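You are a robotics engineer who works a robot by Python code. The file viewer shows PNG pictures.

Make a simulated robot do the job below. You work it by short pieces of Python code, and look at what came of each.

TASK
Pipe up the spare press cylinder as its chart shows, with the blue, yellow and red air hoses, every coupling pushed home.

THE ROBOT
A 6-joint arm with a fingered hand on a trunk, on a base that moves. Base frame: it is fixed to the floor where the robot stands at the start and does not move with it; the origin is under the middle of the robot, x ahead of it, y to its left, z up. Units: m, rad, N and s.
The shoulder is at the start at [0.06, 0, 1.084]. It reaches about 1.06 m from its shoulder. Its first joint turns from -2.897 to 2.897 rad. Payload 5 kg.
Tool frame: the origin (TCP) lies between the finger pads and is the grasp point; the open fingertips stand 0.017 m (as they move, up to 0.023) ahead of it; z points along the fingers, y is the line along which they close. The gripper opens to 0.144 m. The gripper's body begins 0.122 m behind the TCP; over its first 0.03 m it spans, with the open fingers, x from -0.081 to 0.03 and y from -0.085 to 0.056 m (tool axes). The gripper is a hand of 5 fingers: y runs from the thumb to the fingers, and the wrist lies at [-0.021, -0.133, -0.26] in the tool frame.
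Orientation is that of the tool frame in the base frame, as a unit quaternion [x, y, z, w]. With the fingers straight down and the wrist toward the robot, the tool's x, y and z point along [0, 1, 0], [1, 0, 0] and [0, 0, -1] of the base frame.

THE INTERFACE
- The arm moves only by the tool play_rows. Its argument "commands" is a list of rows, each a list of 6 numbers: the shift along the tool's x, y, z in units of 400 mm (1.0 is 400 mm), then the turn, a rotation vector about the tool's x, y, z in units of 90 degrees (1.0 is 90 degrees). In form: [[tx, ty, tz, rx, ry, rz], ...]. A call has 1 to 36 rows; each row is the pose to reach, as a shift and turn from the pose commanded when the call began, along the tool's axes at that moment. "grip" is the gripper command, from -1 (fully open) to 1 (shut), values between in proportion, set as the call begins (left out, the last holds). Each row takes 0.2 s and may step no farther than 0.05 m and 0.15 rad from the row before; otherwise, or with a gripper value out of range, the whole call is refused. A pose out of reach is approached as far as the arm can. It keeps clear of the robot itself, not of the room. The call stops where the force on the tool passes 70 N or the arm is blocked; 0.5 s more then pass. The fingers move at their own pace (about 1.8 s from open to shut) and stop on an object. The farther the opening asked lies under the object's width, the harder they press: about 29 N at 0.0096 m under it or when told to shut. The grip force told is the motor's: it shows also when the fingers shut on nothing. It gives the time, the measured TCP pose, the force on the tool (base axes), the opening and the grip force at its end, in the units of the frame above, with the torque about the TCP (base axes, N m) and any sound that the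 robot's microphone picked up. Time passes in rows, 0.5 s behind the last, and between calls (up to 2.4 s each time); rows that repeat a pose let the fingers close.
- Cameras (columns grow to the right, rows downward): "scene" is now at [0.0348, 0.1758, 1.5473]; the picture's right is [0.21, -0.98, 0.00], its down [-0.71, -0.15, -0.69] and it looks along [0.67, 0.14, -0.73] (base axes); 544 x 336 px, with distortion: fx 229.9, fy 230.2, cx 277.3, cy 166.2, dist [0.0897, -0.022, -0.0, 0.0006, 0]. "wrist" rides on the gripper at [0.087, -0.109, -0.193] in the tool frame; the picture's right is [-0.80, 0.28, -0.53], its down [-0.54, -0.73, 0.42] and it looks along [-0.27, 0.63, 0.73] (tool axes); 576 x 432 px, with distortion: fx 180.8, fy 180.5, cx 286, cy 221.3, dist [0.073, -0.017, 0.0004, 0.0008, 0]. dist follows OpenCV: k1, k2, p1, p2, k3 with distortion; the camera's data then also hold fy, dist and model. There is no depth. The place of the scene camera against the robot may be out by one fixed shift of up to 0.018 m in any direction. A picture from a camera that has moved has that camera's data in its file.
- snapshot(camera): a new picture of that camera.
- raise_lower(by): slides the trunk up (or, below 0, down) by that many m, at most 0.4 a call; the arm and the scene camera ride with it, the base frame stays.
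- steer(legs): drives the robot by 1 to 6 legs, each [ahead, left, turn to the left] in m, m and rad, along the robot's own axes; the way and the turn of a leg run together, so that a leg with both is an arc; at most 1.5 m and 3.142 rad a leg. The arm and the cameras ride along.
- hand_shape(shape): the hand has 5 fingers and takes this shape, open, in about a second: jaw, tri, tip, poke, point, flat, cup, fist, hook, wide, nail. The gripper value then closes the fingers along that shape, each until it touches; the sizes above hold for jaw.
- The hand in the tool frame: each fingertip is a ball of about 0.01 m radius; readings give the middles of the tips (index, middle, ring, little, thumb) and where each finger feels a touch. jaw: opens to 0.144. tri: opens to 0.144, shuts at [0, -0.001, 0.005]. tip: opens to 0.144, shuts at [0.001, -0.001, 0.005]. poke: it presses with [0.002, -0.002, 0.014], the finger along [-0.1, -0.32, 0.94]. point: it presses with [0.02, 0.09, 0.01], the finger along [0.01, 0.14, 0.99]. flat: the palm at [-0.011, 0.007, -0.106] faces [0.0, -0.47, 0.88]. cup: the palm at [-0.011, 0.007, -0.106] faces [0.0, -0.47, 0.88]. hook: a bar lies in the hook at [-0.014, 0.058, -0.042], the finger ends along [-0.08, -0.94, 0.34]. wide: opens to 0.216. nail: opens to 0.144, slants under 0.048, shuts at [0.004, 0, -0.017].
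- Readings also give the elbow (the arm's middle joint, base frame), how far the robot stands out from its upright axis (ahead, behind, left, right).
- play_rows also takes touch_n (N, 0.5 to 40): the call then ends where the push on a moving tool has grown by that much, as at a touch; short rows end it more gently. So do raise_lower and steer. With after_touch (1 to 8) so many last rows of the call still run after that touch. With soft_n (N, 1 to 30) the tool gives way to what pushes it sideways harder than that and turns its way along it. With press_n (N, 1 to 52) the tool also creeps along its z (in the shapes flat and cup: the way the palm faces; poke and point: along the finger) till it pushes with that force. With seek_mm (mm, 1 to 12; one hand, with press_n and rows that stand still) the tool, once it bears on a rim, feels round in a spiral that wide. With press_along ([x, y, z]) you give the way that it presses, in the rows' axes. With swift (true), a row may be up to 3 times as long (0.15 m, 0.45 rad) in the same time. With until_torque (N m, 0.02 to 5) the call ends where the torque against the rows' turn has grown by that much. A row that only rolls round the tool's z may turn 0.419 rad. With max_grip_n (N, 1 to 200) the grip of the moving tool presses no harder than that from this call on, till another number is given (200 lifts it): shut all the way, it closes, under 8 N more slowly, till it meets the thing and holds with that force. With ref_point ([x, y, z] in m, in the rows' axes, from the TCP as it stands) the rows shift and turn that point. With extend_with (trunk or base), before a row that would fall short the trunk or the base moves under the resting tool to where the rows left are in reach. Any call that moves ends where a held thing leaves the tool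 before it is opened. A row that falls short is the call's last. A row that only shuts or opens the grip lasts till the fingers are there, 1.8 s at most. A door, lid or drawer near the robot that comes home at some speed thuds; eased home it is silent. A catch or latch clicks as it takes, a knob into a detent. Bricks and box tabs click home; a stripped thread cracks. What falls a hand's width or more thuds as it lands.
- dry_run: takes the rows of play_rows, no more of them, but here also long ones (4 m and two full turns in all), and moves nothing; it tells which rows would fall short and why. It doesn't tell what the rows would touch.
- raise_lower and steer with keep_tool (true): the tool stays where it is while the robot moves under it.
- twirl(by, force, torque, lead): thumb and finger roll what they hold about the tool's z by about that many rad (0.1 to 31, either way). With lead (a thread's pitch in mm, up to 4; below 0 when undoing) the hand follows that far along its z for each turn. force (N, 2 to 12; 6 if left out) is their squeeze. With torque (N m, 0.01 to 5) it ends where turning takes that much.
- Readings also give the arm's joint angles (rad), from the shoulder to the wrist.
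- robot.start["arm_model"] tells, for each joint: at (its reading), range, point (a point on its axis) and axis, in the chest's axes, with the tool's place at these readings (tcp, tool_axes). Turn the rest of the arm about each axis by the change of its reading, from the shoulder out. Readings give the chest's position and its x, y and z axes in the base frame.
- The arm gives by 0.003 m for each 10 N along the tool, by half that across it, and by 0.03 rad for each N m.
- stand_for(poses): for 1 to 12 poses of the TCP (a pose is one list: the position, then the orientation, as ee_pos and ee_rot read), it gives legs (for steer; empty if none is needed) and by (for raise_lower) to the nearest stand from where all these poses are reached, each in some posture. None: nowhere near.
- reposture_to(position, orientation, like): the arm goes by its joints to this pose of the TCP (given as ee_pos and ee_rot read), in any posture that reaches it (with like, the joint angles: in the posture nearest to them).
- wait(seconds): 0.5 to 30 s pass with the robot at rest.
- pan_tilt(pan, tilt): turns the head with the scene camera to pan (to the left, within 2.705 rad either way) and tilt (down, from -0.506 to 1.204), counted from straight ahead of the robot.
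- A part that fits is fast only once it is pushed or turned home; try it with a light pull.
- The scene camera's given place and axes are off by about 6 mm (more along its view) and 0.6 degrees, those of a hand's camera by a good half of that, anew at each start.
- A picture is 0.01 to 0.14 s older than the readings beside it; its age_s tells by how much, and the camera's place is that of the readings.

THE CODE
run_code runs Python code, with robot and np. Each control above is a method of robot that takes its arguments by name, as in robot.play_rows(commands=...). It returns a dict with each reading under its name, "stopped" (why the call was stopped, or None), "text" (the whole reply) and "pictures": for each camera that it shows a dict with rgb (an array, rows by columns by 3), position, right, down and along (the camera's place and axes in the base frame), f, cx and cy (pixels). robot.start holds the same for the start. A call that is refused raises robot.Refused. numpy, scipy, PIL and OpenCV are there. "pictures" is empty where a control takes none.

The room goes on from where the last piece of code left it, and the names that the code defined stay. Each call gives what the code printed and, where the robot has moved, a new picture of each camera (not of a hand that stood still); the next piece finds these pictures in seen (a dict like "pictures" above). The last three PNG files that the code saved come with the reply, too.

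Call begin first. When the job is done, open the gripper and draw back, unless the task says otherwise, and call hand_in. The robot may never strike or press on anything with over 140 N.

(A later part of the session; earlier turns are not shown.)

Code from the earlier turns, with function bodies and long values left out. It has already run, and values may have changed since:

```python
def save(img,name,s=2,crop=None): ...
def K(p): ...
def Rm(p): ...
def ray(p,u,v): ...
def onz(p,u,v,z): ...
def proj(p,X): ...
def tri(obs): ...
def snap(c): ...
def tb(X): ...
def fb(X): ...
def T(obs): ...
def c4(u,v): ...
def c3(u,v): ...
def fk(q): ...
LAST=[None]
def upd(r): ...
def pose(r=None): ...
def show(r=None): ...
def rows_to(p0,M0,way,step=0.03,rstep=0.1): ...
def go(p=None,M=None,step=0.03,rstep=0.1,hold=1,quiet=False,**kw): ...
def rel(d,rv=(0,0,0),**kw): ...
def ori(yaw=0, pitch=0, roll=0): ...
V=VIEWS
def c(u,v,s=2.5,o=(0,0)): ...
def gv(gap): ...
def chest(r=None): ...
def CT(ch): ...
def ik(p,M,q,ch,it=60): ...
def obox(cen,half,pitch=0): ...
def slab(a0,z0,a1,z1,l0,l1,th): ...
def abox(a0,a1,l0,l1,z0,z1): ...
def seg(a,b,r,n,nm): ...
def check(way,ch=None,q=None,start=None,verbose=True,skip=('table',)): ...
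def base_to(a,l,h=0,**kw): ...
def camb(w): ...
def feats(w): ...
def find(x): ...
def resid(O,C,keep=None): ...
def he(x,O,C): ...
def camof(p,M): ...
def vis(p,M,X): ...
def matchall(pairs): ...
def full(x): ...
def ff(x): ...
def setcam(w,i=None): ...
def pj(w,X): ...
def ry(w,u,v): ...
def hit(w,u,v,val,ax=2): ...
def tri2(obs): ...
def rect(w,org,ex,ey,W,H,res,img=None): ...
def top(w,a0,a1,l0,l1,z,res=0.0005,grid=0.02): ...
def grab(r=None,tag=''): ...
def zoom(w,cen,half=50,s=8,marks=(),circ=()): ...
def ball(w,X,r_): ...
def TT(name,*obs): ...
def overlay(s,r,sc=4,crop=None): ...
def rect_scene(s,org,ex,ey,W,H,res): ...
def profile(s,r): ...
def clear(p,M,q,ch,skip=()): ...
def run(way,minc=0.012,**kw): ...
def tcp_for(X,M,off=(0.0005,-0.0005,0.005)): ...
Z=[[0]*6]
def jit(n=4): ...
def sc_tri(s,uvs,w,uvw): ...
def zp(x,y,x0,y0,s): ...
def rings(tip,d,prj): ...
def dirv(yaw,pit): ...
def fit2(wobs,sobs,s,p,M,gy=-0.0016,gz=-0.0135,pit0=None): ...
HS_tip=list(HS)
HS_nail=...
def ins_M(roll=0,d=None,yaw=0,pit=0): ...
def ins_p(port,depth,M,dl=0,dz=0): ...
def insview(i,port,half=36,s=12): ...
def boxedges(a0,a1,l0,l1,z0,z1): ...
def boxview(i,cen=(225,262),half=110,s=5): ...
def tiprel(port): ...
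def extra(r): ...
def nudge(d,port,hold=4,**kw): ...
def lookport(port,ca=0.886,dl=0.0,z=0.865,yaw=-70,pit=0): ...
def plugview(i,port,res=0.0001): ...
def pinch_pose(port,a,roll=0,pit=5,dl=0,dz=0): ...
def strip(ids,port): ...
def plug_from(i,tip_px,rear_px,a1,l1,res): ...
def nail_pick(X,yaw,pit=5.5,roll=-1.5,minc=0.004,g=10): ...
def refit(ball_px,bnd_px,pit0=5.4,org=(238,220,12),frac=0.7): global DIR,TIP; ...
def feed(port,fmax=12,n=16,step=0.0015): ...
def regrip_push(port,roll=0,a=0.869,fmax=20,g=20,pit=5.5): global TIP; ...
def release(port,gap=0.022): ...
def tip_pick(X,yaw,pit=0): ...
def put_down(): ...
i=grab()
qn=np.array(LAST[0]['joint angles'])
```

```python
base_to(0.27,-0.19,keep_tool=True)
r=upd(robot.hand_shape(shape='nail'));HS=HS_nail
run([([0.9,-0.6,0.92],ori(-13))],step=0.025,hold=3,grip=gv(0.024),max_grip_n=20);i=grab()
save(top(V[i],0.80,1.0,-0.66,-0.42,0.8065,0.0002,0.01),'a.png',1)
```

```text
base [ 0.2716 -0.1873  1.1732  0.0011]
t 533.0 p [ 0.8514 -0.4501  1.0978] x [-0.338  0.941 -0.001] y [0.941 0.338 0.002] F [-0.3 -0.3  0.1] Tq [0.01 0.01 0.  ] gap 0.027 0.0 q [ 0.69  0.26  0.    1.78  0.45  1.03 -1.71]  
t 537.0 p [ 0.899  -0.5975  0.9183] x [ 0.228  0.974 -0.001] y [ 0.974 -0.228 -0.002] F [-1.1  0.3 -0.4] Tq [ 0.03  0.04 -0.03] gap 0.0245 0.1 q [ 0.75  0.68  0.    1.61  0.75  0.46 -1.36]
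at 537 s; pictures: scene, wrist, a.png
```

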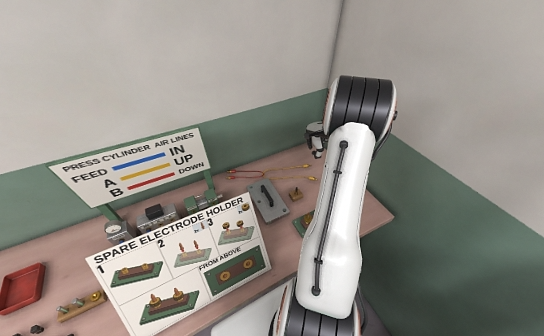

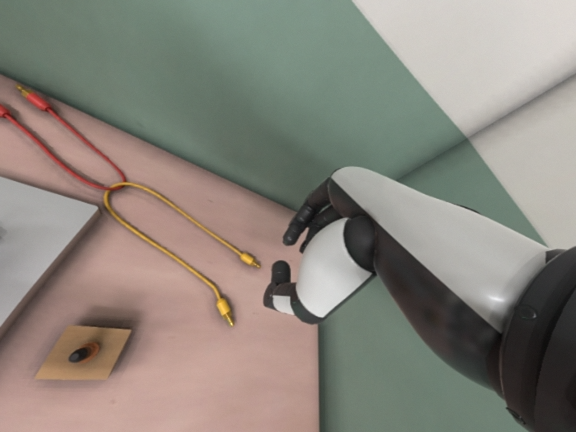

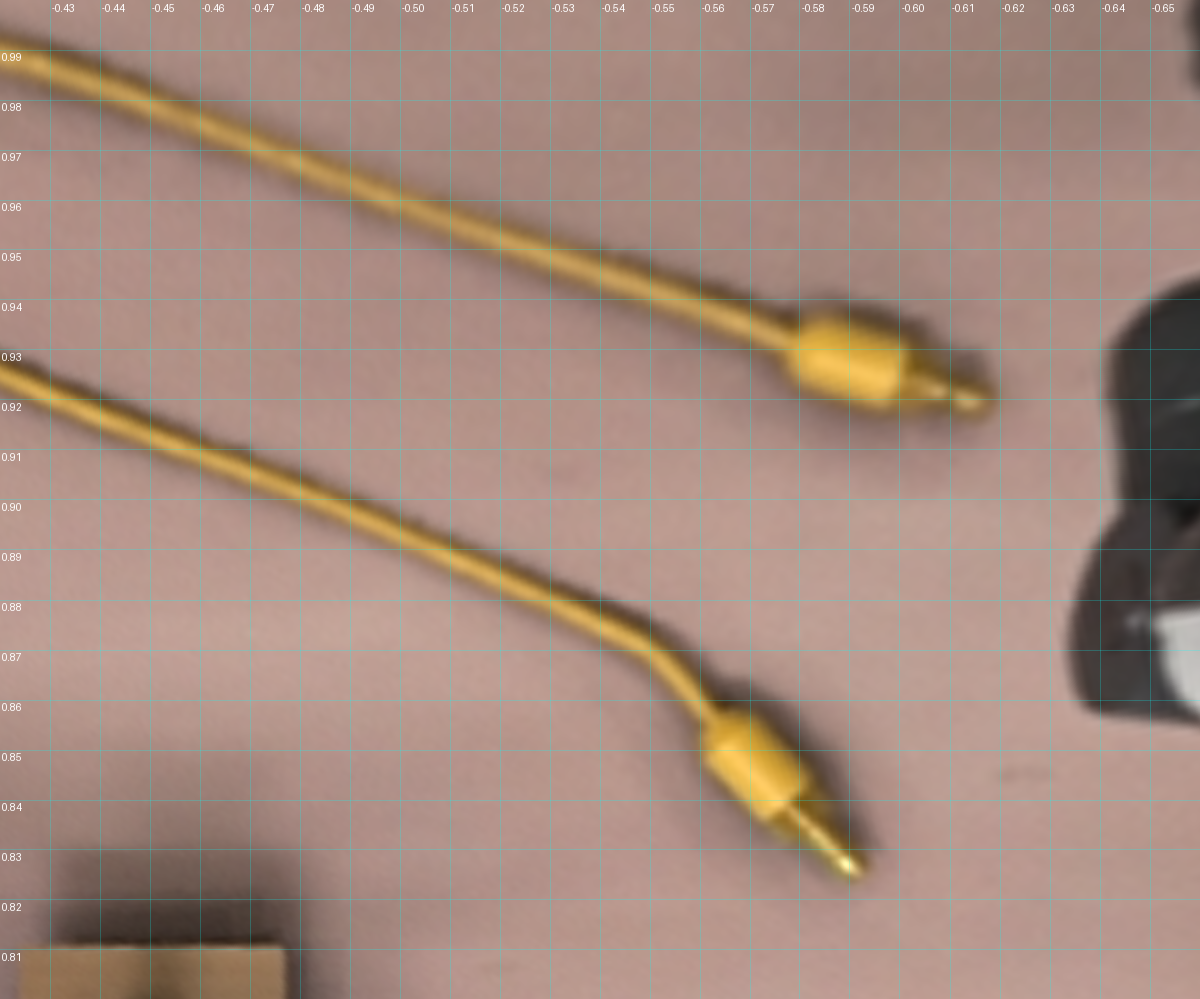

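```python
X,ang=plug_from(i,(998,404),(788,350),1.0,-0.42,0.0002)
i=nail_pick(X+[0,-0.001,0],ang+90,pit=0)
ids=[]
for tgt,yw in (([0.94,-0.55,0.9],-10),([0.965,-0.46,0.98],-5),([0.975,-0.42,1.06],0)):
    run([(tgt,ori(yw))],step=0.01,hold=2);ids.append(grab())
save(np.hstack([V[k]['rgb'][120:400,100:340] for k in ids]),'b.png',2.2)
save(snap('scene'),'c.png',7,(200,100,350,220))
```

```text
len 0.043366346399022274 grip at [ 0.927  -0.5894] ang -104.42077312751091
t 542.6 p [ 0.9269 -0.5946  0.7939] x [0.245 0.97  0.001] y [ 0.969 -0.245  0.03 ] F [0.6 0.3 1.9] Tq [ 0.01 -0.06  0.  ] gap 0.0241 0.0 q [ 0.72  0.95  0.    1.52  1.3   0.34 -1.84] STOP stopped in row 9: the force on the tool changed by as much as was asked; the commanded pose now lies on the row's line, as far along as the tool got
   > touch: [[0.0085, 0.0165, -0.0043], -, -, -, -]
t 545.5 p [ 0.927  -0.5958  0.7931] x [0.246 0.969 0.001] y [ 0.969 -0.246  0.03 ] F [ 0.9 -0.8  2.3] Tq [-0.01  0.01  0.  ] gap 0.0098 4.9 q [ 0.72  0.95  0.    1.52  1.3   0.34 -1.84]  
   > touch: [[0.006, 0.0052, -0.0115], -, -, -, [0.003, -0.0082, -0.0148]]
t 547.7 p [ 0.9266 -0.5958  0.805 ] x [ 0.245  0.97  -0.   ] y [ 0.969 -0.245  0.028] F [0.6 0.  0.2] Tq [-0.    0.03  0.01] gap 0.0076 10.1 q [ 0.72  0.93  0.    1.52  1.26  0.34 -1.79]  
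   > touch: [[0.0053, 0.0065, -0.0138], -, -, -, [0.0031, -0.0068, -0.0148]]
t 550.4 p [ 0.9403 -0.5487  0.8999] x [0.175 0.985 0.002] y [ 0.985 -0.175 -0.001] F [ 0.1  0.  -0.8] Tq [-0.03  0.03 -0.01] gap 0.0076 9.6 q [ 0.65  0.72  0.    1.6   0.8   0.41 -1.36]  
   > touch: [[0.005, 0.0062, -0.0136], -, -, -, [0.0026, -0.0067, -0.0149]]
t 553.5 p [ 0.9655 -0.4598  0.9817] x [ 0.093  0.996 -0.006] y [ 0.996 -0.093  0.001] F [ 0.2 -1.1 -0.5] Tq [-0.04 -0.   -0.02] gap 0.0076 10.3 q [ 0.52  0.55  0.    1.67  0.55  0.46 -1.09]  
   > touch: [[0.0047, 0.0062, -0.014], -, -, -, [0.0032, -0.0073, -0.0155]]
t 555.8 p [ 0.9753 -0.4211  1.0574] x [-0.002  1.     0.005] y [1.    0.002 0.002] F [ 0.3 -0.3 -0.5] Tq [ 0.    0.   -0.01] gap 0.0076 10.3 q [ 0.47  0.44  0.    1.61  0.38  0.65 -1.02]  
   > touch: [[0.0041, 0.0054, -0.0141], -, -, -, [0.0036, -0.007, -0.0155]]
at 556 s; pictures: scene, wrist, a.png, b.png, c.png
```

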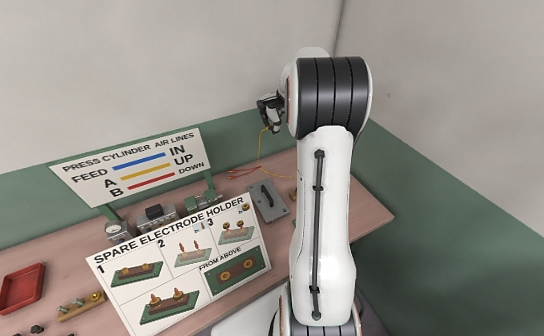

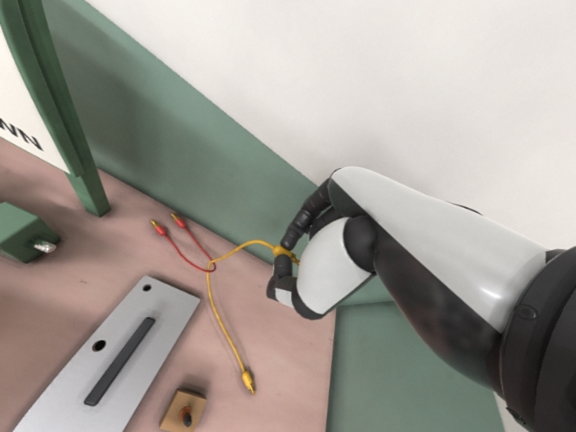

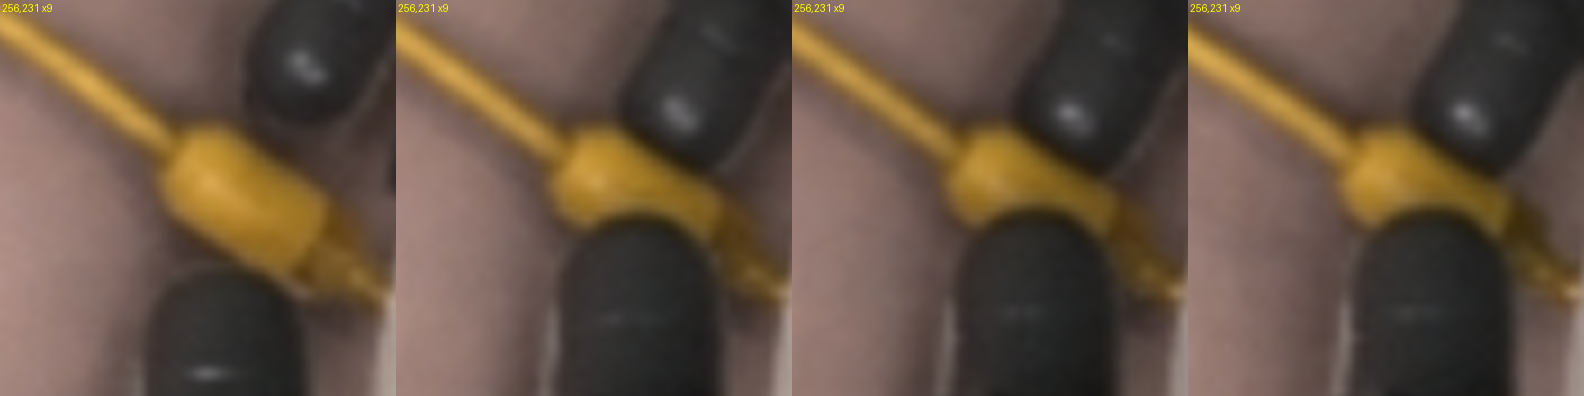

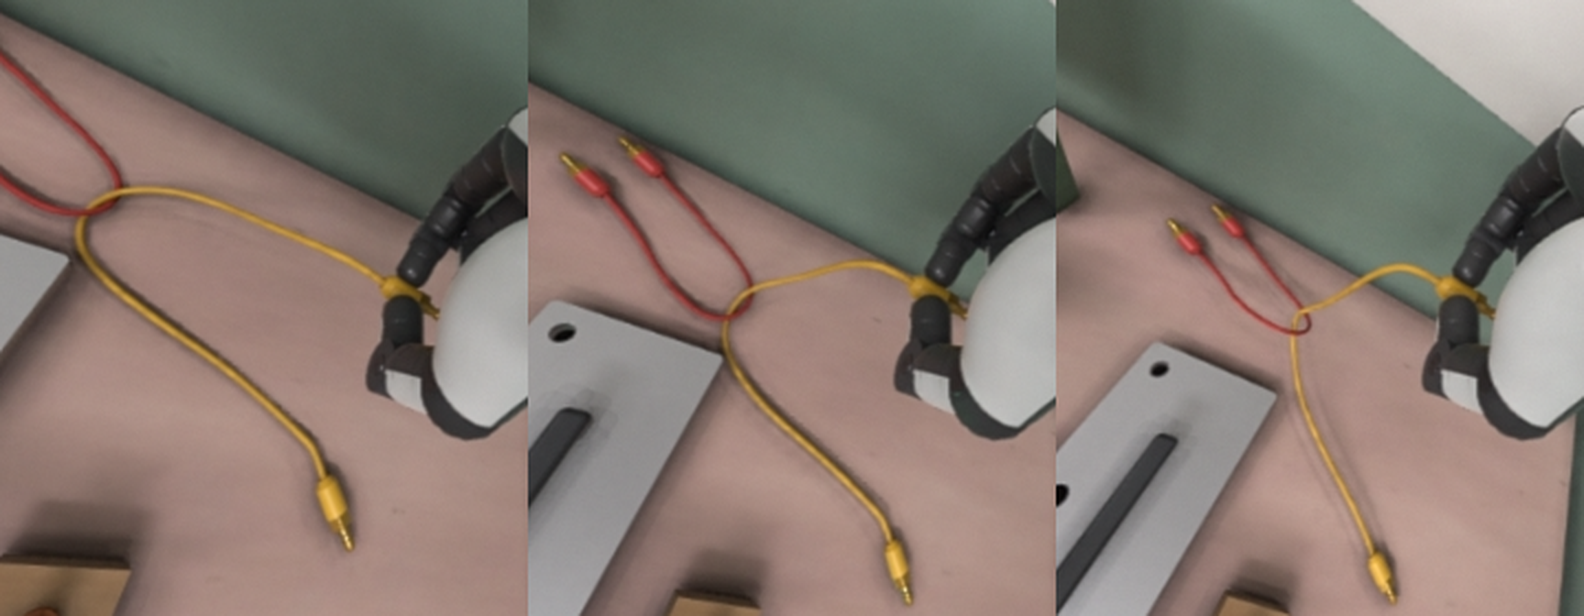

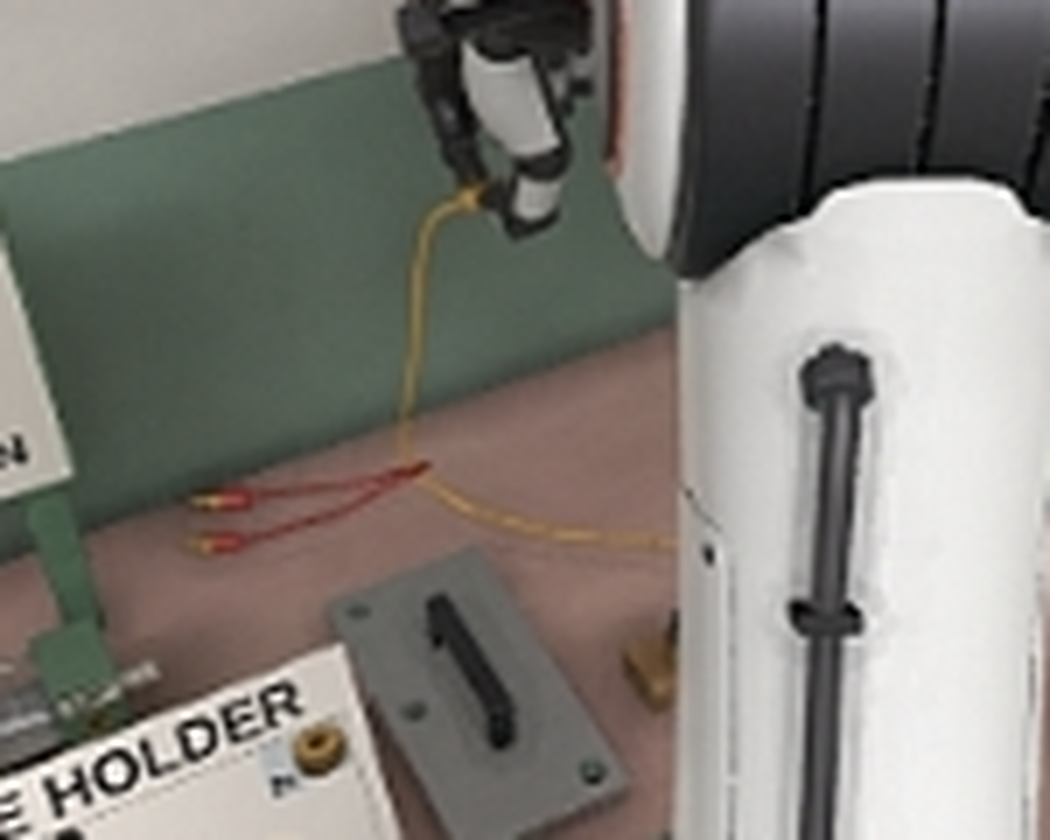

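```python
ims=[]
for tgt in ([0.978,-0.41,1.11],[0.978,-0.40,1.16],[0.978,-0.40,1.21]):
    run([(tgt,ori(0))],step=0.008,hold=3);ims.append(snap('scene')['rgb'][70:210,205:305]);grab()
save(np.hstack(ims),'a.png',5)
```

```text
t 558.0 p [ 0.9772 -0.4094  1.1107] x [-0.002  1.    -0.   ] y [ 1.     0.002 -0.006] F [ 0.1  0.1 -0.3] Tq [ 0.01 -0.02  0.05] gap 0.0073 9.9 q [ 0.44  0.38  0.    1.56  0.24  0.75 -0.92]  
   > touch: [[0.0046, 0.0051, -0.014], -, -, -, [0.0035, -0.0065, -0.015]]
t 560.6 p [ 0.9778 -0.4001  1.1598] x [-0.002  1.    -0.003] y [1.    0.002 0.003] F [ 0.2 -0.8  0.2] Tq [ 0.01 -0.03  0.01] gap 0.0073 9.6 q [ 0.43  0.34  0.    1.51  0.17  0.85 -0.87]  
   > touch: [[0.0052, 0.005, -0.0137], -, -, -, [0.003, -0.0066, -0.0153]]
t 563.2 p [ 0.9783 -0.3988  1.2114] x [-0.002  1.     0.001] y [ 1.     0.002 -0.003] F [-0.1 -0.1 -0.5] Tq [-0.06 -0.02 -0.01] gap 0.0072 9.7 q [ 0.43  0.32  0.    1.4   0.08  0.99 -0.84]  
   > touch: [[0.0036, 0.0047, -0.0143], -, -, -, [0.0026, -0.0072, -0.0155]]
at 564 s; pictures: scene, wrist, a.png
```

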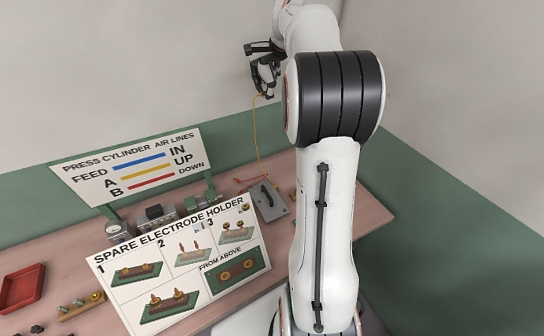

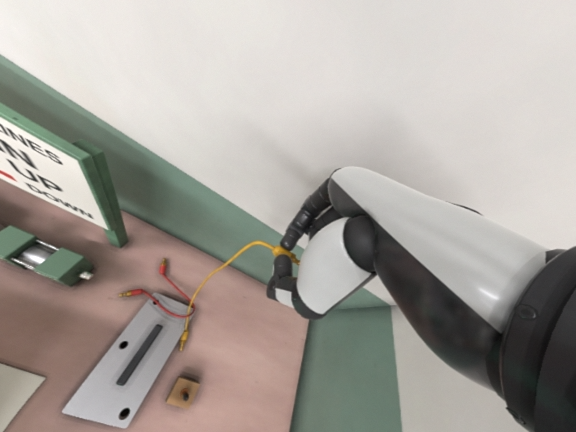

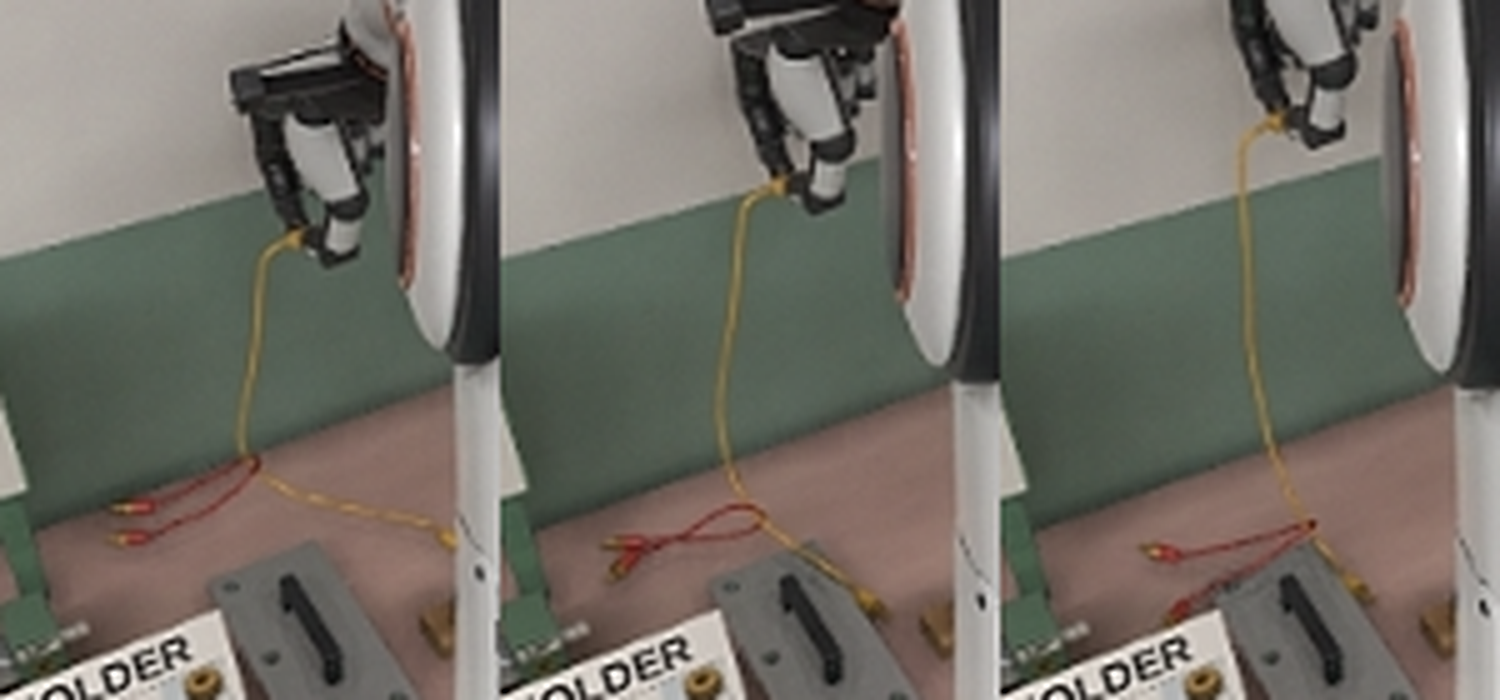

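```python
ims=[];ws=[]
for tgt in ([0.965,-0.41,1.25],[0.96,-0.42,1.28],[0.96,-0.42,1.31]):
    r=run([(tgt,ori(0))],step=0.006,hold=4);ims.append(snap('scene')['rgb'][120:215,215:300]);ws.append(V[grab()]['rgb'][250:380,110:240])
save(np.hstack(ims),'a.png',6);save(np.hstack(ws),'b.png',4)
```

```text
t 567.5 p [ 0.9653 -0.411   1.2493] x [-0.002  1.    -0.003] y [1.    0.002 0.003] F [-0.8  0.3 -0.3] Tq [-0.01 -0.01  0.  ] gap 0.0072 10.0 q [ 0.46  0.3   0.    1.35  0.04  1.08 -0.87]  
   > touch: [[0.0044, 0.0055, -0.0146], -, -, -, [0.0022, -0.0069, -0.0152]]
t 569.6 p [ 0.958  -0.4215  1.2793] x [0.007 1.    0.002] y [ 1.    -0.007 -0.005] F [-0.4  0.5 -0.8] Tq [-0.01 -0.   -0.03] gap 0.0072 10.3 q [ 0.48  0.3   0.    1.26 -0.    1.19 -0.88]  
   > touch: [[0.0039, 0.0055, -0.0142], -, -, -, [0.003, -0.0068, -0.015]]
t 572.1 p [ 0.96   -0.4173  1.3094] x [-0.002  1.    -0.002] y [1.    0.002 0.001] F [-0.6  0.3 -0.5] Tq [ 0.01 -0.02 -0.01] gap 0.0066 10.1 q [ 0.47  0.31  0.    1.17 -0.04  1.27 -0.89]  
   > touch: [[0.0038, 0.0059, -0.0137], -, -, -, [0.0034, -0.0061, -0.015]]
at 573 s; pictures: scene, wrist, a.png, b.png
```

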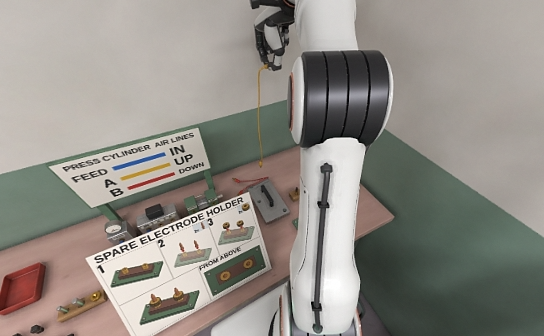

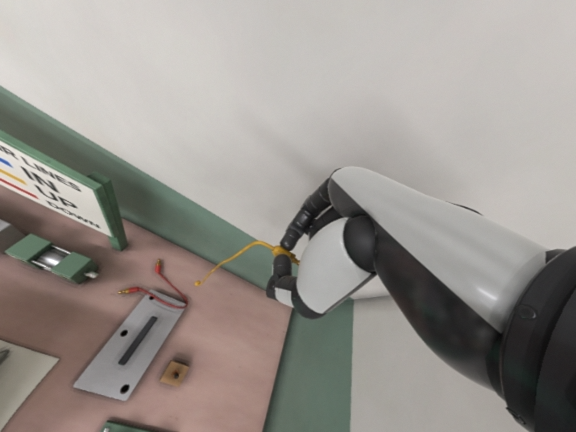

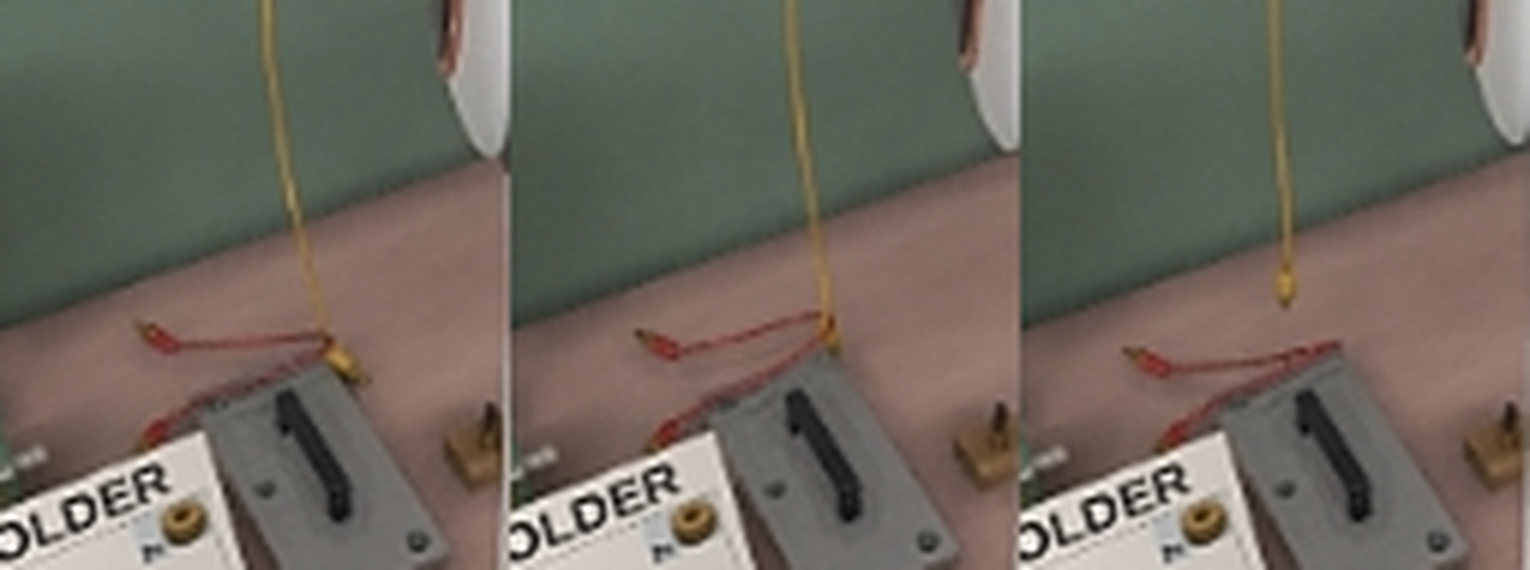

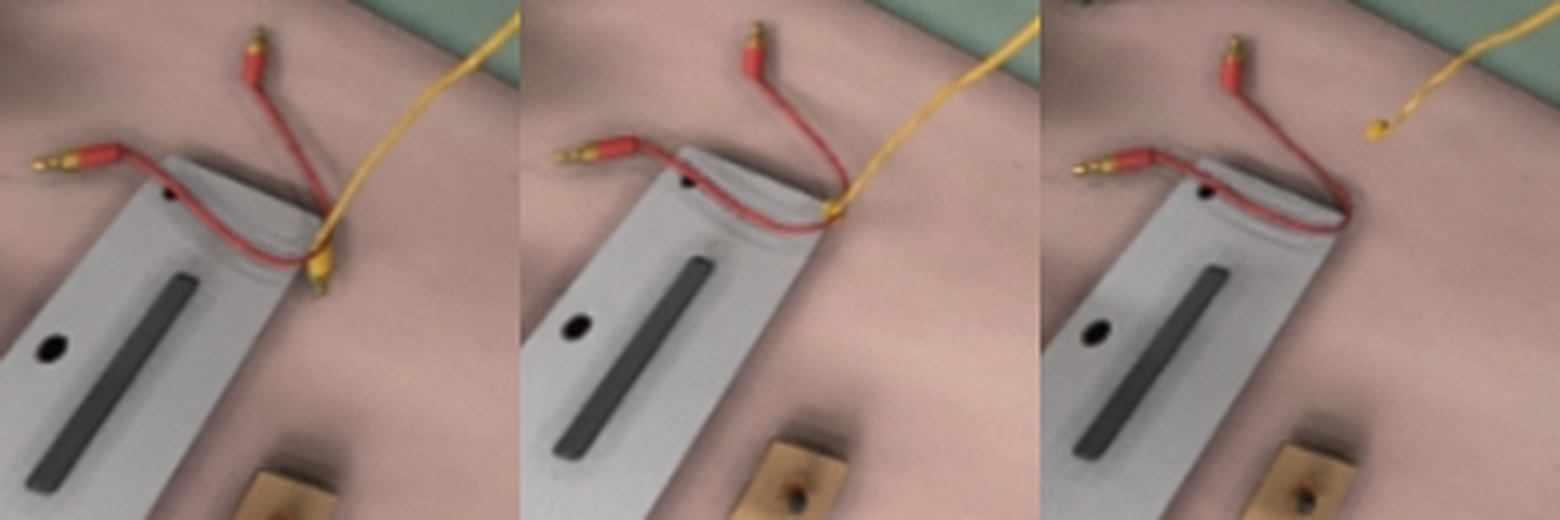

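```python
way=[([0.945,-0.50,1.31],ori(0)),([0.945,-0.505,1.285],ori(0)),([0.94,-0.62,1.19],ori(-10)),([0.90,-0.645,1.13],ori(-45)),([0.80,-0.65,1.0],ori(-80))]
check(way+[([0.67,-0.65,0.86],ori(-90)),([0.65,-0.65,0.80],ori(-90))])
ids=[]
for w_ in way:
    run([w_],step=0.01,rstep=0.06,hold=1);ids.append(grab())
save(np.hstack([top(V[k],0.72,1.08,-0.74,-0.36,0.8065,0.00075) for k in ids[-3:]]),'a.png',1)
```

```text
[ 0.945 -0.5    1.31 ] err 0.000 q [ 0.61  0.43  0.    1.01 -0.01  1.39 -1.06] min|q6| 1.30 worst [(0.055, 'wall', 'index1'), (0.254, 'rwall', 'wrist')] end [(0.066, 'wall', 'index1'), (0.192, 'rwall', 'wrist')]
[ 0.945 -0.505  1.285] err 0.000 q [ 0.62  0.43  0.    1.08  0.03  1.32 -1.06] min|q6| 1.32 worst [(0.066, 'wall', 'index1'), (0.187, 'rwall', 'wrist')] end [(0.066, 'wall', 'index1'), (0.187, 'rwall', 'wrist')]
[ 0.94 -0.62  1.19] err 0.000 q [ 0.74  0.59  0.    1.07  0.1   1.12 -1.01] min|q6| 1.12 worst [(0.066, 'wall', 'index1'), (0.171, 'rwall', 'knuck')] end [(0.07, 'rwall', 'knuck'), (0.07, 'wall', 'index1')]
[ 0.9   -0.645  1.13 ] err 0.000 q [ 0.69  0.46  0.    1.41 -0.29  0.74 -0.03] min|q6| 0.74 worst [(0.048, 'rwall', 'knuck'), (0.122, 'wall', 'index1')] end [(0.048, 'rwall', 'knuck'), (0.122, 'wall', 'index1')]
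[ 0.8  -0.65  1.  ] err 0.000 q [ 0.67  0.45  0.    1.76 -1.    0.67  1.18] min|q6| 0.63 worst [(0.049, 'rwall', 'knuck'), (0.137, 'wall', 'index1')] end [(0.054, 'rwall', 'index1'), (0.185, 'holder', 'thumb')]
[ 0.67 -0.65  0.86] err 0.000 q [ 0.8   0.55  0.    2.07 -1.63  0.5   2.02] min|q6| 0.50 worst [(0.051, 'rwall', 'index1'), (0.078, 'holder', 'thumb')] end [(0.051, 'rwall', 'index1'), (0.069, 'holder', 'thumb')]
[ 0.65 -0.65  0.8 ] err 0.000 q [ 0.84  0.67  0.    2.08 -1.96  0.5   2.36] min|q6| 0.49 worst [(0.051, 'rwall', 'index1'), (0.065, 'holder', 'thumb')] end [(0.051, 'rwall', 'index1'), (0.057, 'holder', 'thenar')]
t 577.5 p [ 0.9448 -0.5015  1.3123] x [-0.002  1.     0.007] y [1.    0.002 0.006] F [-0.4 -0.  -0.9] Tq [-0.04 -0.   -0.02] gap 0.007 10.0 q [ 0.62  0.42  0.    1.02 -0.    1.39 -1.06]  
   > touch: [[0.0041, 0.0064, -0.0142], -, -, -, [0.0037, -0.0066, -0.0155]]
t 578.6 p [ 0.9457 -0.5054  1.2829] x [0.    1.    0.001] y [ 1.    -0.    -0.003] F [ 0.2 -0.8 -0.8] Tq [0.01 0.02 0.01] gap 0.007 9.9 q [ 0.62  0.41  0.    1.1   0.03  1.31 -1.06]  
   > touch: [[0.0037, 0.0056, -0.0137], -, -, -, [0.0033, -0.0076, -0.0149]]
t 582.5 p [ 0.9403 -0.6214  1.1908] x [ 0.173  0.985 -0.004] y [ 0.985 -0.173  0.009] F [ 0.1  0.2 -0.1] Tq [ 0.02 -0.02 -0.02] gap 0.0072 9.8 q [ 0.74  0.56  0.    1.1   0.11  1.1  -1.01]  
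   > touch: [[0.0033, 0.0065, -0.0136], -, -, -, [0.0033, -0.0068, -0.0154]]
t 585.8 p [ 0.9006 -0.6435  1.1304] x [ 0.708  0.706 -0.   ] y [ 0.706 -0.708 -0.006] F [ 0.6 -0.1 -0.5] Tq [ 0.02 -0.01 -0.01] gap 0.0061 9.0 q [ 0.69  0.45  0.    1.42 -0.29  0.74 -0.03]  
   > touch: [[0.0048, 0.0048, -0.0139], -, -, -, [0.003, -0.0078, -0.0159]]
t 589.5 p [ 0.7982 -0.6516  1.0005] x [ 0.984  0.178 -0.004] y [ 0.178 -0.984  0.003] F [ 0.1 -0.5 -0.3] Tq [ 0.01  0.   -0.01] gap 0.0062 9.7 q [ 0.67  0.44  0.    1.78 -1.01  0.66  1.2 ]  
   > touch: [[0.0039, 0.0046, -0.0145], -, -, -, [0.0024, -0.0074, -0.0157]]
at 590 s; pictures: scene, wrist, a.png
```

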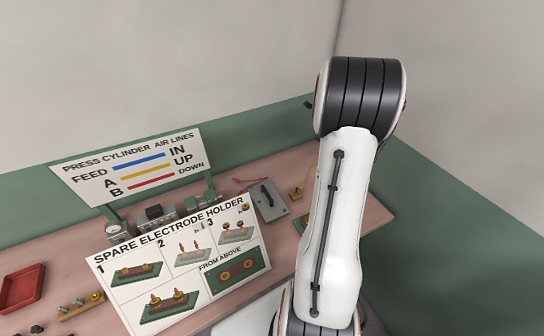

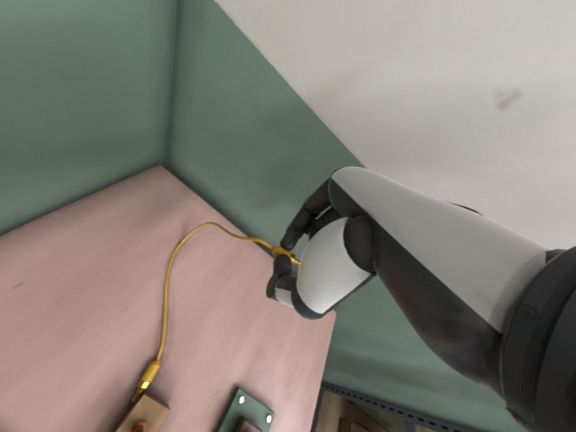

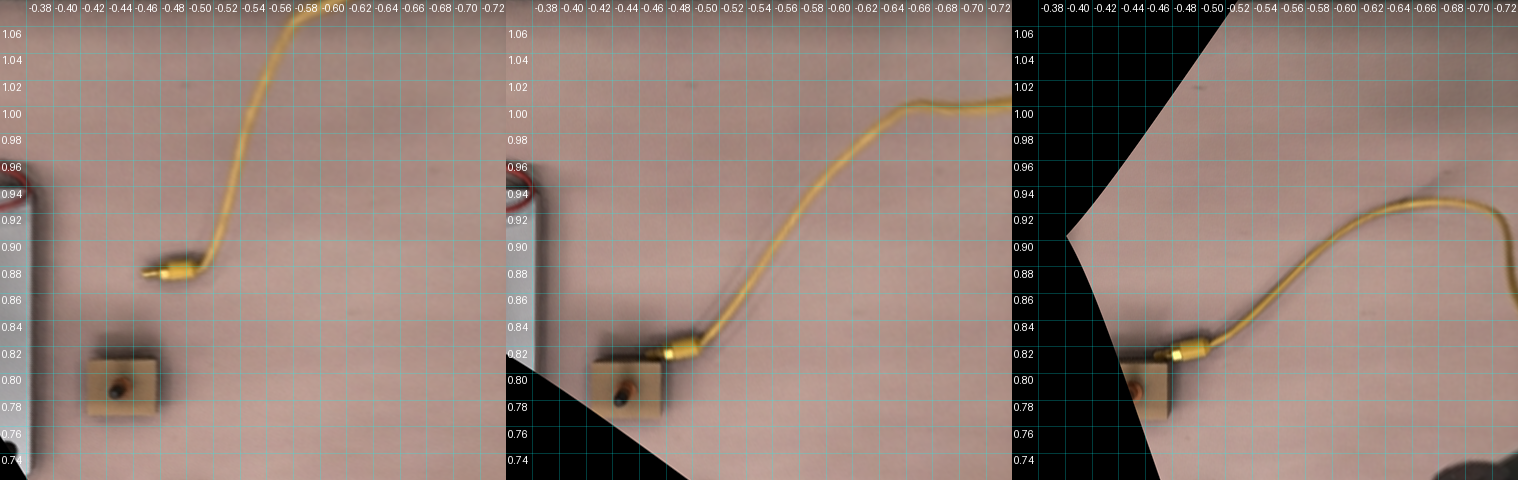

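```python
way=[([0.88,-0.63,1.13],ori(-60)),([0.94,-0.57,1.24],ori(-60)),([0.95,-0.52,1.33],ori(-60)),([0.965,-0.475,1.33],ori(-60))]
run(way,step=0.01,rstep=0.06,hold=4);ids=[grab()]
u=np.array([-0.88,-0.475,0]);P0=np.array([0.965,-0.475,0])
way=[(P0+u*d+[0,0,z],ori(-61)) for d,z in ((0,1.288),(0.10,1.262),(0.21,1.20),(0.31,1.10))]
check(way+[(P0+u*0.385+[0,0,1.0],ori(-70)),(P0+u*0.385+[0,0,0.8],ori(-80))])
for w_ in way:
    run([w_],step=0.01,rstep=0.06,hold=1);ids.append(grab())
save(np.hstack([top(V[k],0.72,1.08,-0.72,-0.36,0.8065,0.00075) for k in ids[-3:]]),'a.png',1)
```

```text
t 602.8 p [ 0.9629 -0.4734  1.3293] x [ 0.865  0.502 -0.003] y [ 0.502 -0.865 -0.002] F [ 0.2 -0.1 -0.4] Tq [-0.05 -0.02  0.  ] gap 0.006 9.7 q [ 0.32  0.4   0.    1.   -0.87  1.49  0.33]  
   > touch: [[0.0038, 0.0049, -0.0141], -, -, -, [0.0032, -0.007, -0.015]]
[ 0.965 -0.475  1.288] err 0.000 q [ 0.32  0.4   0.    1.11 -0.85  1.38  0.43] min|q6| 1.38 worst [(0.069, 'wall', 'index1'), (0.227, 'rwall', 'knuck')] end [(0.069, 'wall', 'index1'), (0.227, 'rwall', 'knuck')]
[ 0.877  -0.5225  1.262 ] err 0.000 q [ 0.46  0.19  0.    1.45 -0.74  1.16  0.43] min|q6| 1.16 worst [(0.086, 'wall', 'index1'), (0.218, 'rwall', 'knuck')] end [(0.157, 'wall', 'index1'), (0.18, 'rwall', 'knuck')]
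[ 0.7802 -0.5747  1.2   ] err 0.000 q [ 0.66  0.04  0.    1.78 -0.59  0.87  0.37] min|q6| 0.87 worst [(0.127, 'rwall', 'knuck'), (0.253, 'wall', 'index1')] end [(0.127, 'rwall', 'knuck'), (0.253, 'wall', 'index1')]
[ 0.6922 -0.6222  1.1   ] err 0.000 q [ 0.87  0.04  0.    2.04 -0.41  0.51  0.28] min|q6| 0.51 worst [(0.08, 'rwall', 'knuck'), (0.24, 'holder', 'thumb')] end [(0.08, 'rwall', 'knuck'), (0.24, 'holder', 'thumb')]
[ 0.6262 -0.6579  1.    ] err 0.000 q [ 0.99  0.16  0.    2.17 -0.73  0.26  0.77] min|q6| 0.26 worst [(0.05, 'rwall', 'index1'), (0.16, 'holder', 'thumb')] end [(0.05, 'rwall', 'index1'), (0.16, 'holder', 'thumb')]
[ 0.6262 -0.6579  0.8   ] err 0.000 q [ 0.94  0.65  0.    2.14 -2.38  0.41  2.58] min|q6| 0.21 worst [(0.046, 'rwall', 'index1'), (0.07, 'holder', 'thumb')] end [(0.046, 'rwall', 'index1'), (0.065, 'holder', 'thenar')]
t 604.6 p [ 0.9671 -0.4751  1.2876] x [ 0.874  0.486 -0.001] y [ 0.486 -0.874  0.004] F [-1.3  0.7 -0.6] Tq [-0.01  0.01 -0.01] gap 0.006 9.6 q [ 0.32  0.39  0.    1.13 -0.86  1.37  0.45]  
   > touch: [[0.0043, 0.0058, -0.0138], -, -, -, [0.0029, -0.0063, -0.0156]]
t 607.4 p [ 0.876  -0.5219  1.2621] x [0.877 0.481 0.002] y [ 0.481 -0.877  0.007] F [ 0.1 -0.4 -0.1] Tq [ 0.01 -0.01  0.  ] gap 0.006 9.5 q [ 0.46  0.17  0.    1.48 -0.74  1.15  0.45]  
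   > touch: [[0.0042, 0.0048, -0.0139], -, -, -, [0.003, -0.0071, -0.0151]]
t 610.7 p [ 0.7796 -0.5762  1.2005] x [0.873 0.487 0.001] y [ 0.487 -0.873 -0.002] F [0.2 0.8 0.2] Tq [-0.01 -0.02 -0.01] gap 0.0061 9.4 q [ 0.66  0.04  0.    1.79 -0.58  0.87  0.37]  
   > touch: [[0.0045, 0.0049, -0.0137], -, -, -, [0.0035, -0.0069, -0.0155]]
t 615.0 p [ 0.6925 -0.6212  1.0985] x [ 0.875  0.485 -0.002] y [ 0.485 -0.875 -0.004] F [ 0.6 -0.3 -0.7] Tq [0.02 0.01 0.  ] gap 0.006 10.1 q [ 0.87  0.03  0.    2.05 -0.42  0.51  0.29]  
   > touch: [[0.0045, 0.0048, -0.0143], -, -, -, [0.0027, -0.0073, -0.0149]]
at 615 s; pictures: scene, wrist, a.png
```

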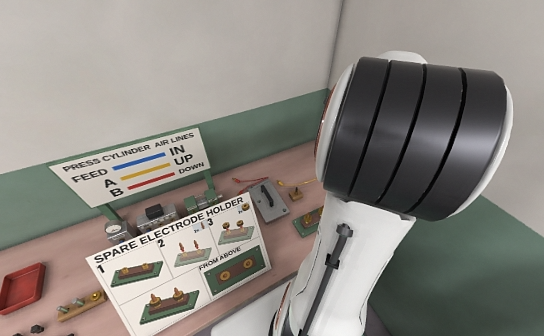

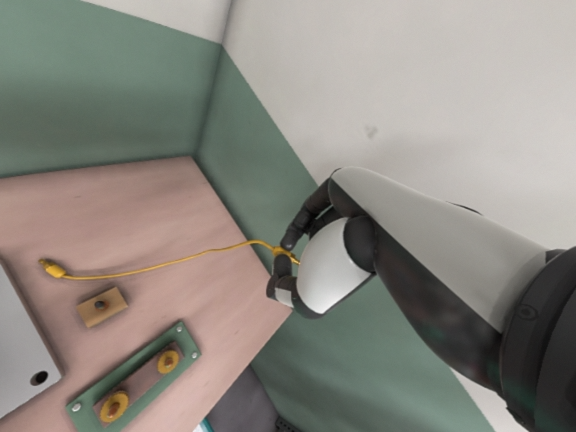

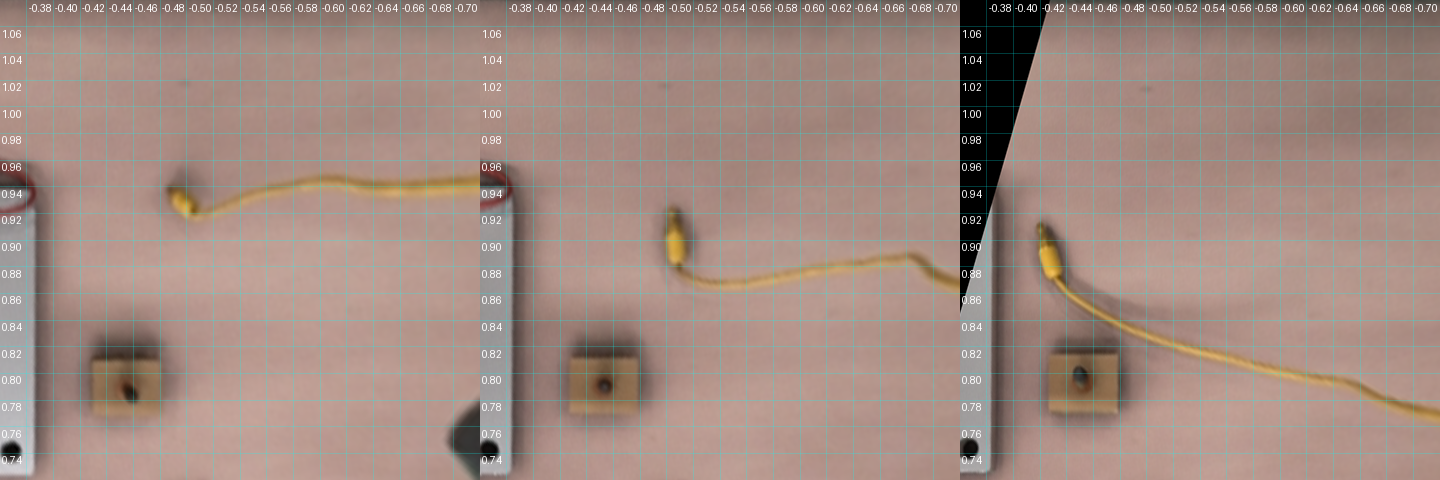

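```python
ids=[]
for w_ in [([0.62,-0.66,1.03],ori(-80)),([0.62,-0.66,0.92],ori(-90))]:
    run([w_],step=0.01,rstep=0.06,hold=1);ids.append(grab())
check([([0.62,-0.66,0.80],ori(-95))])
save(np.hstack([top(V[k],0.62,1.08,-0.72,-0.36,0.8065,0.0006) for k in ids]),'a.png',1)
```

```text
t 617.8 p [ 0.6206 -0.6602  1.0296] x [0.985 0.172 0.002] y [ 0.172 -0.985  0.001] F [0.4 0.1 0. ] Tq [ 0.03  0.03 -0.02] gap 0.006 10.0 q [ 0.96  0.11  0.    2.15 -0.88  0.44  0.98]  
   > touch: [[0.0042, 0.0053, -0.0139], -, -, -, [0.0033, -0.0068, -0.0145]]
t 620.6 p [ 0.6187 -0.6588  0.9215] x [1.    0.003 0.007] y [ 0.003 -1.    -0.001] F [-0.3 -0.5 -0.4] Tq [ 0.01 -0.01 -0.02] gap 0.0068 10.0 q [ 0.91  0.35  0.    2.18 -1.49  0.44  1.8 ]  
   > touch: [[0.0046, 0.005, -0.0137], -, -, -, [0.003, -0.0064, -0.0153]]
[ 0.62 -0.66  0.8 ] err 0.000 q [ 0.88  0.67  0.    2.09 -1.94  0.52  2.36] min|q6| 0.45 worst [(0.04, 'rwall', 'index1'), (0.068, 'holder', 'thenar')] end [(0.04, 'rwall', 'index1'), (0.068, 'holder', 'thenar')]
at 621 s; pictures: scene, wrist, a.png
```

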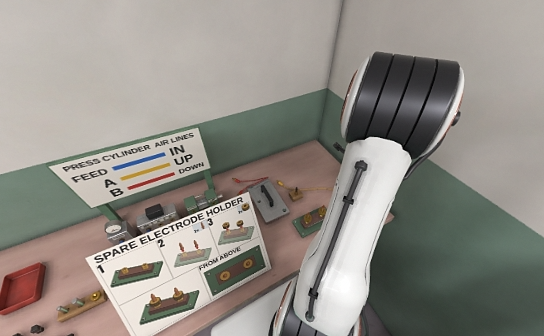

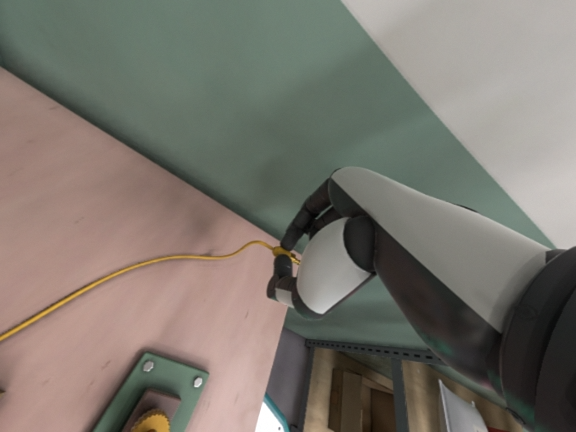

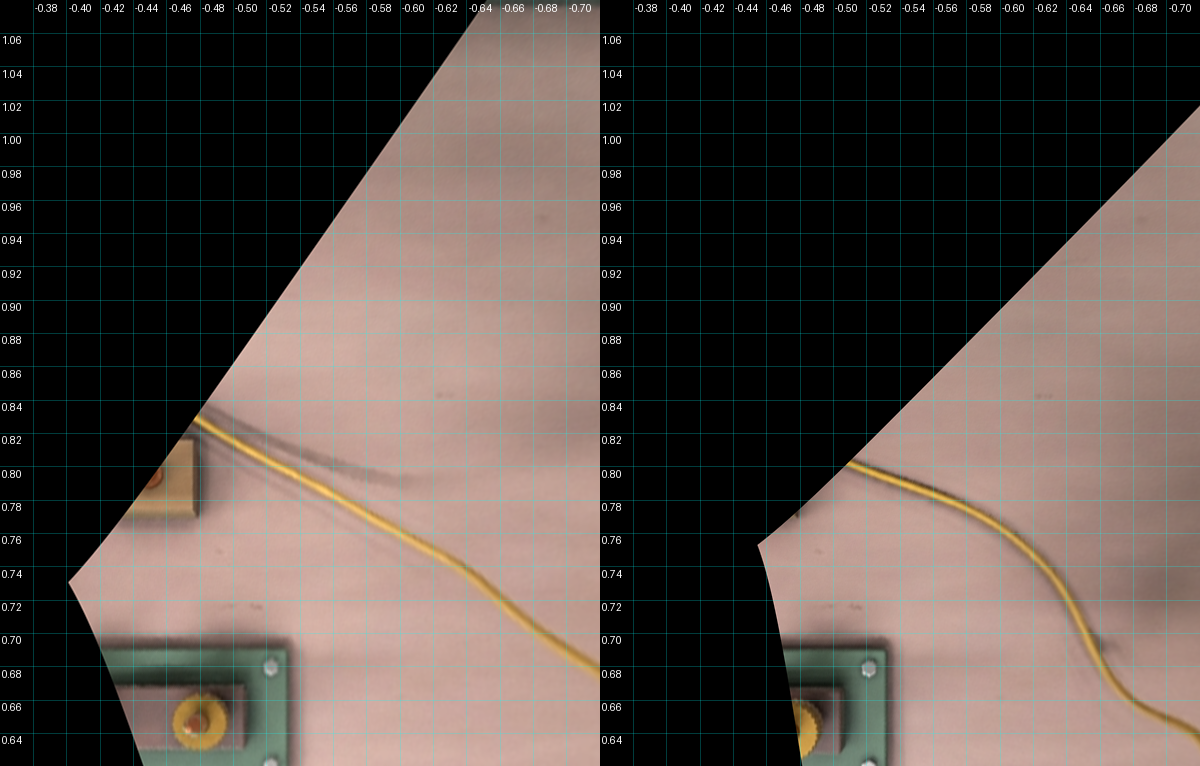

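```python
run([([0.605,-0.665,0.81],ori(-92))],step=0.008,hold=1)
p,_=pose();r=go([p[0],p[1],0.788],step=0.002,hold=0,touch_n=1.8)
r=upd(robot.play_rows(commands=Z*5,grip=gv(0.026)));show()
rel([0,0,0.08],step=0.015)
run([([0.72,-0.62,1.02],ori(-70)),([0.87,-0.52,1.02],ori(-20))],step=0.025,hold=2);i=grab()
save(top(V[i],0.56,1.09,-0.76,-0.16,0.8065,0.00045,0.02),'a.png',1)
```

```text
t 624.1 p [ 0.6037 -0.6665  0.8093] x [ 0.999 -0.04  -0.007] y [-0.04  -0.999  0.002] F [-0.2  0.1 -0.2] Tq [ 0.01 -0.01 -0.01] gap 0.0069 10.0 q [ 0.93  0.63  0.    2.14 -2.04  0.49  2.4 ]  
   > touch: [[0.0033, 0.0047, -0.0147], -, -, -, [0.0032, -0.0071, -0.0151]]
t 626.6 p [ 0.605  -0.6662  0.7953] x [ 0.999 -0.04  -0.007] y [-0.04  -0.999  0.002] F [-0.9  0.1  1.2] Tq [ 0.02 -0.06  0.01] gap 0.0062 9.8 q [ 0.93  0.66  0.    2.12 -2.09  0.5   2.45] STOP stopped in row 9: the force on the tool changed by as much as was asked; the commanded pose now lies on the row's line, as far along as the tool got
   > touch: [[0.0046, 0.0054, -0.0123], -, -, -, [0.0043, -0.0071, -0.0154]]
t 628.8 p [ 0.6055 -0.6674  0.7946] x [ 0.999 -0.04  -0.008] y [-0.04  -0.999  0.003] F [-0.5  0.3  0.4] Tq [0.01 0.05 0.  ] gap 0.0272 0.1 q [ 0.93  0.67  0.    2.12 -2.09  0.5   2.44]  
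t 630.6 p [ 0.6046 -0.6664  0.8755] x [ 0.999 -0.04  -0.007] y [-0.04  -0.999  0.002] F [-0.1  1.6 -1.2] Tq [0.04 0.   0.01] gap 0.0272 0.1 q [ 0.93  0.46  0.    2.17 -1.72  0.46  2.06]  
t 635.8 p [ 0.8679 -0.5204  1.02  ] x [ 0.341  0.94  -0.004] y [ 0.94  -0.341  0.005] F [ 0.4 -0.6  0.5] Tq [-0.01 -0.02 -0.01] gap 0.0272 0.0 q [ 0.65  0.33  0.    1.89  0.44  0.4  -0.86]
at 636 s; pictures: scene, wrist, a.png
```

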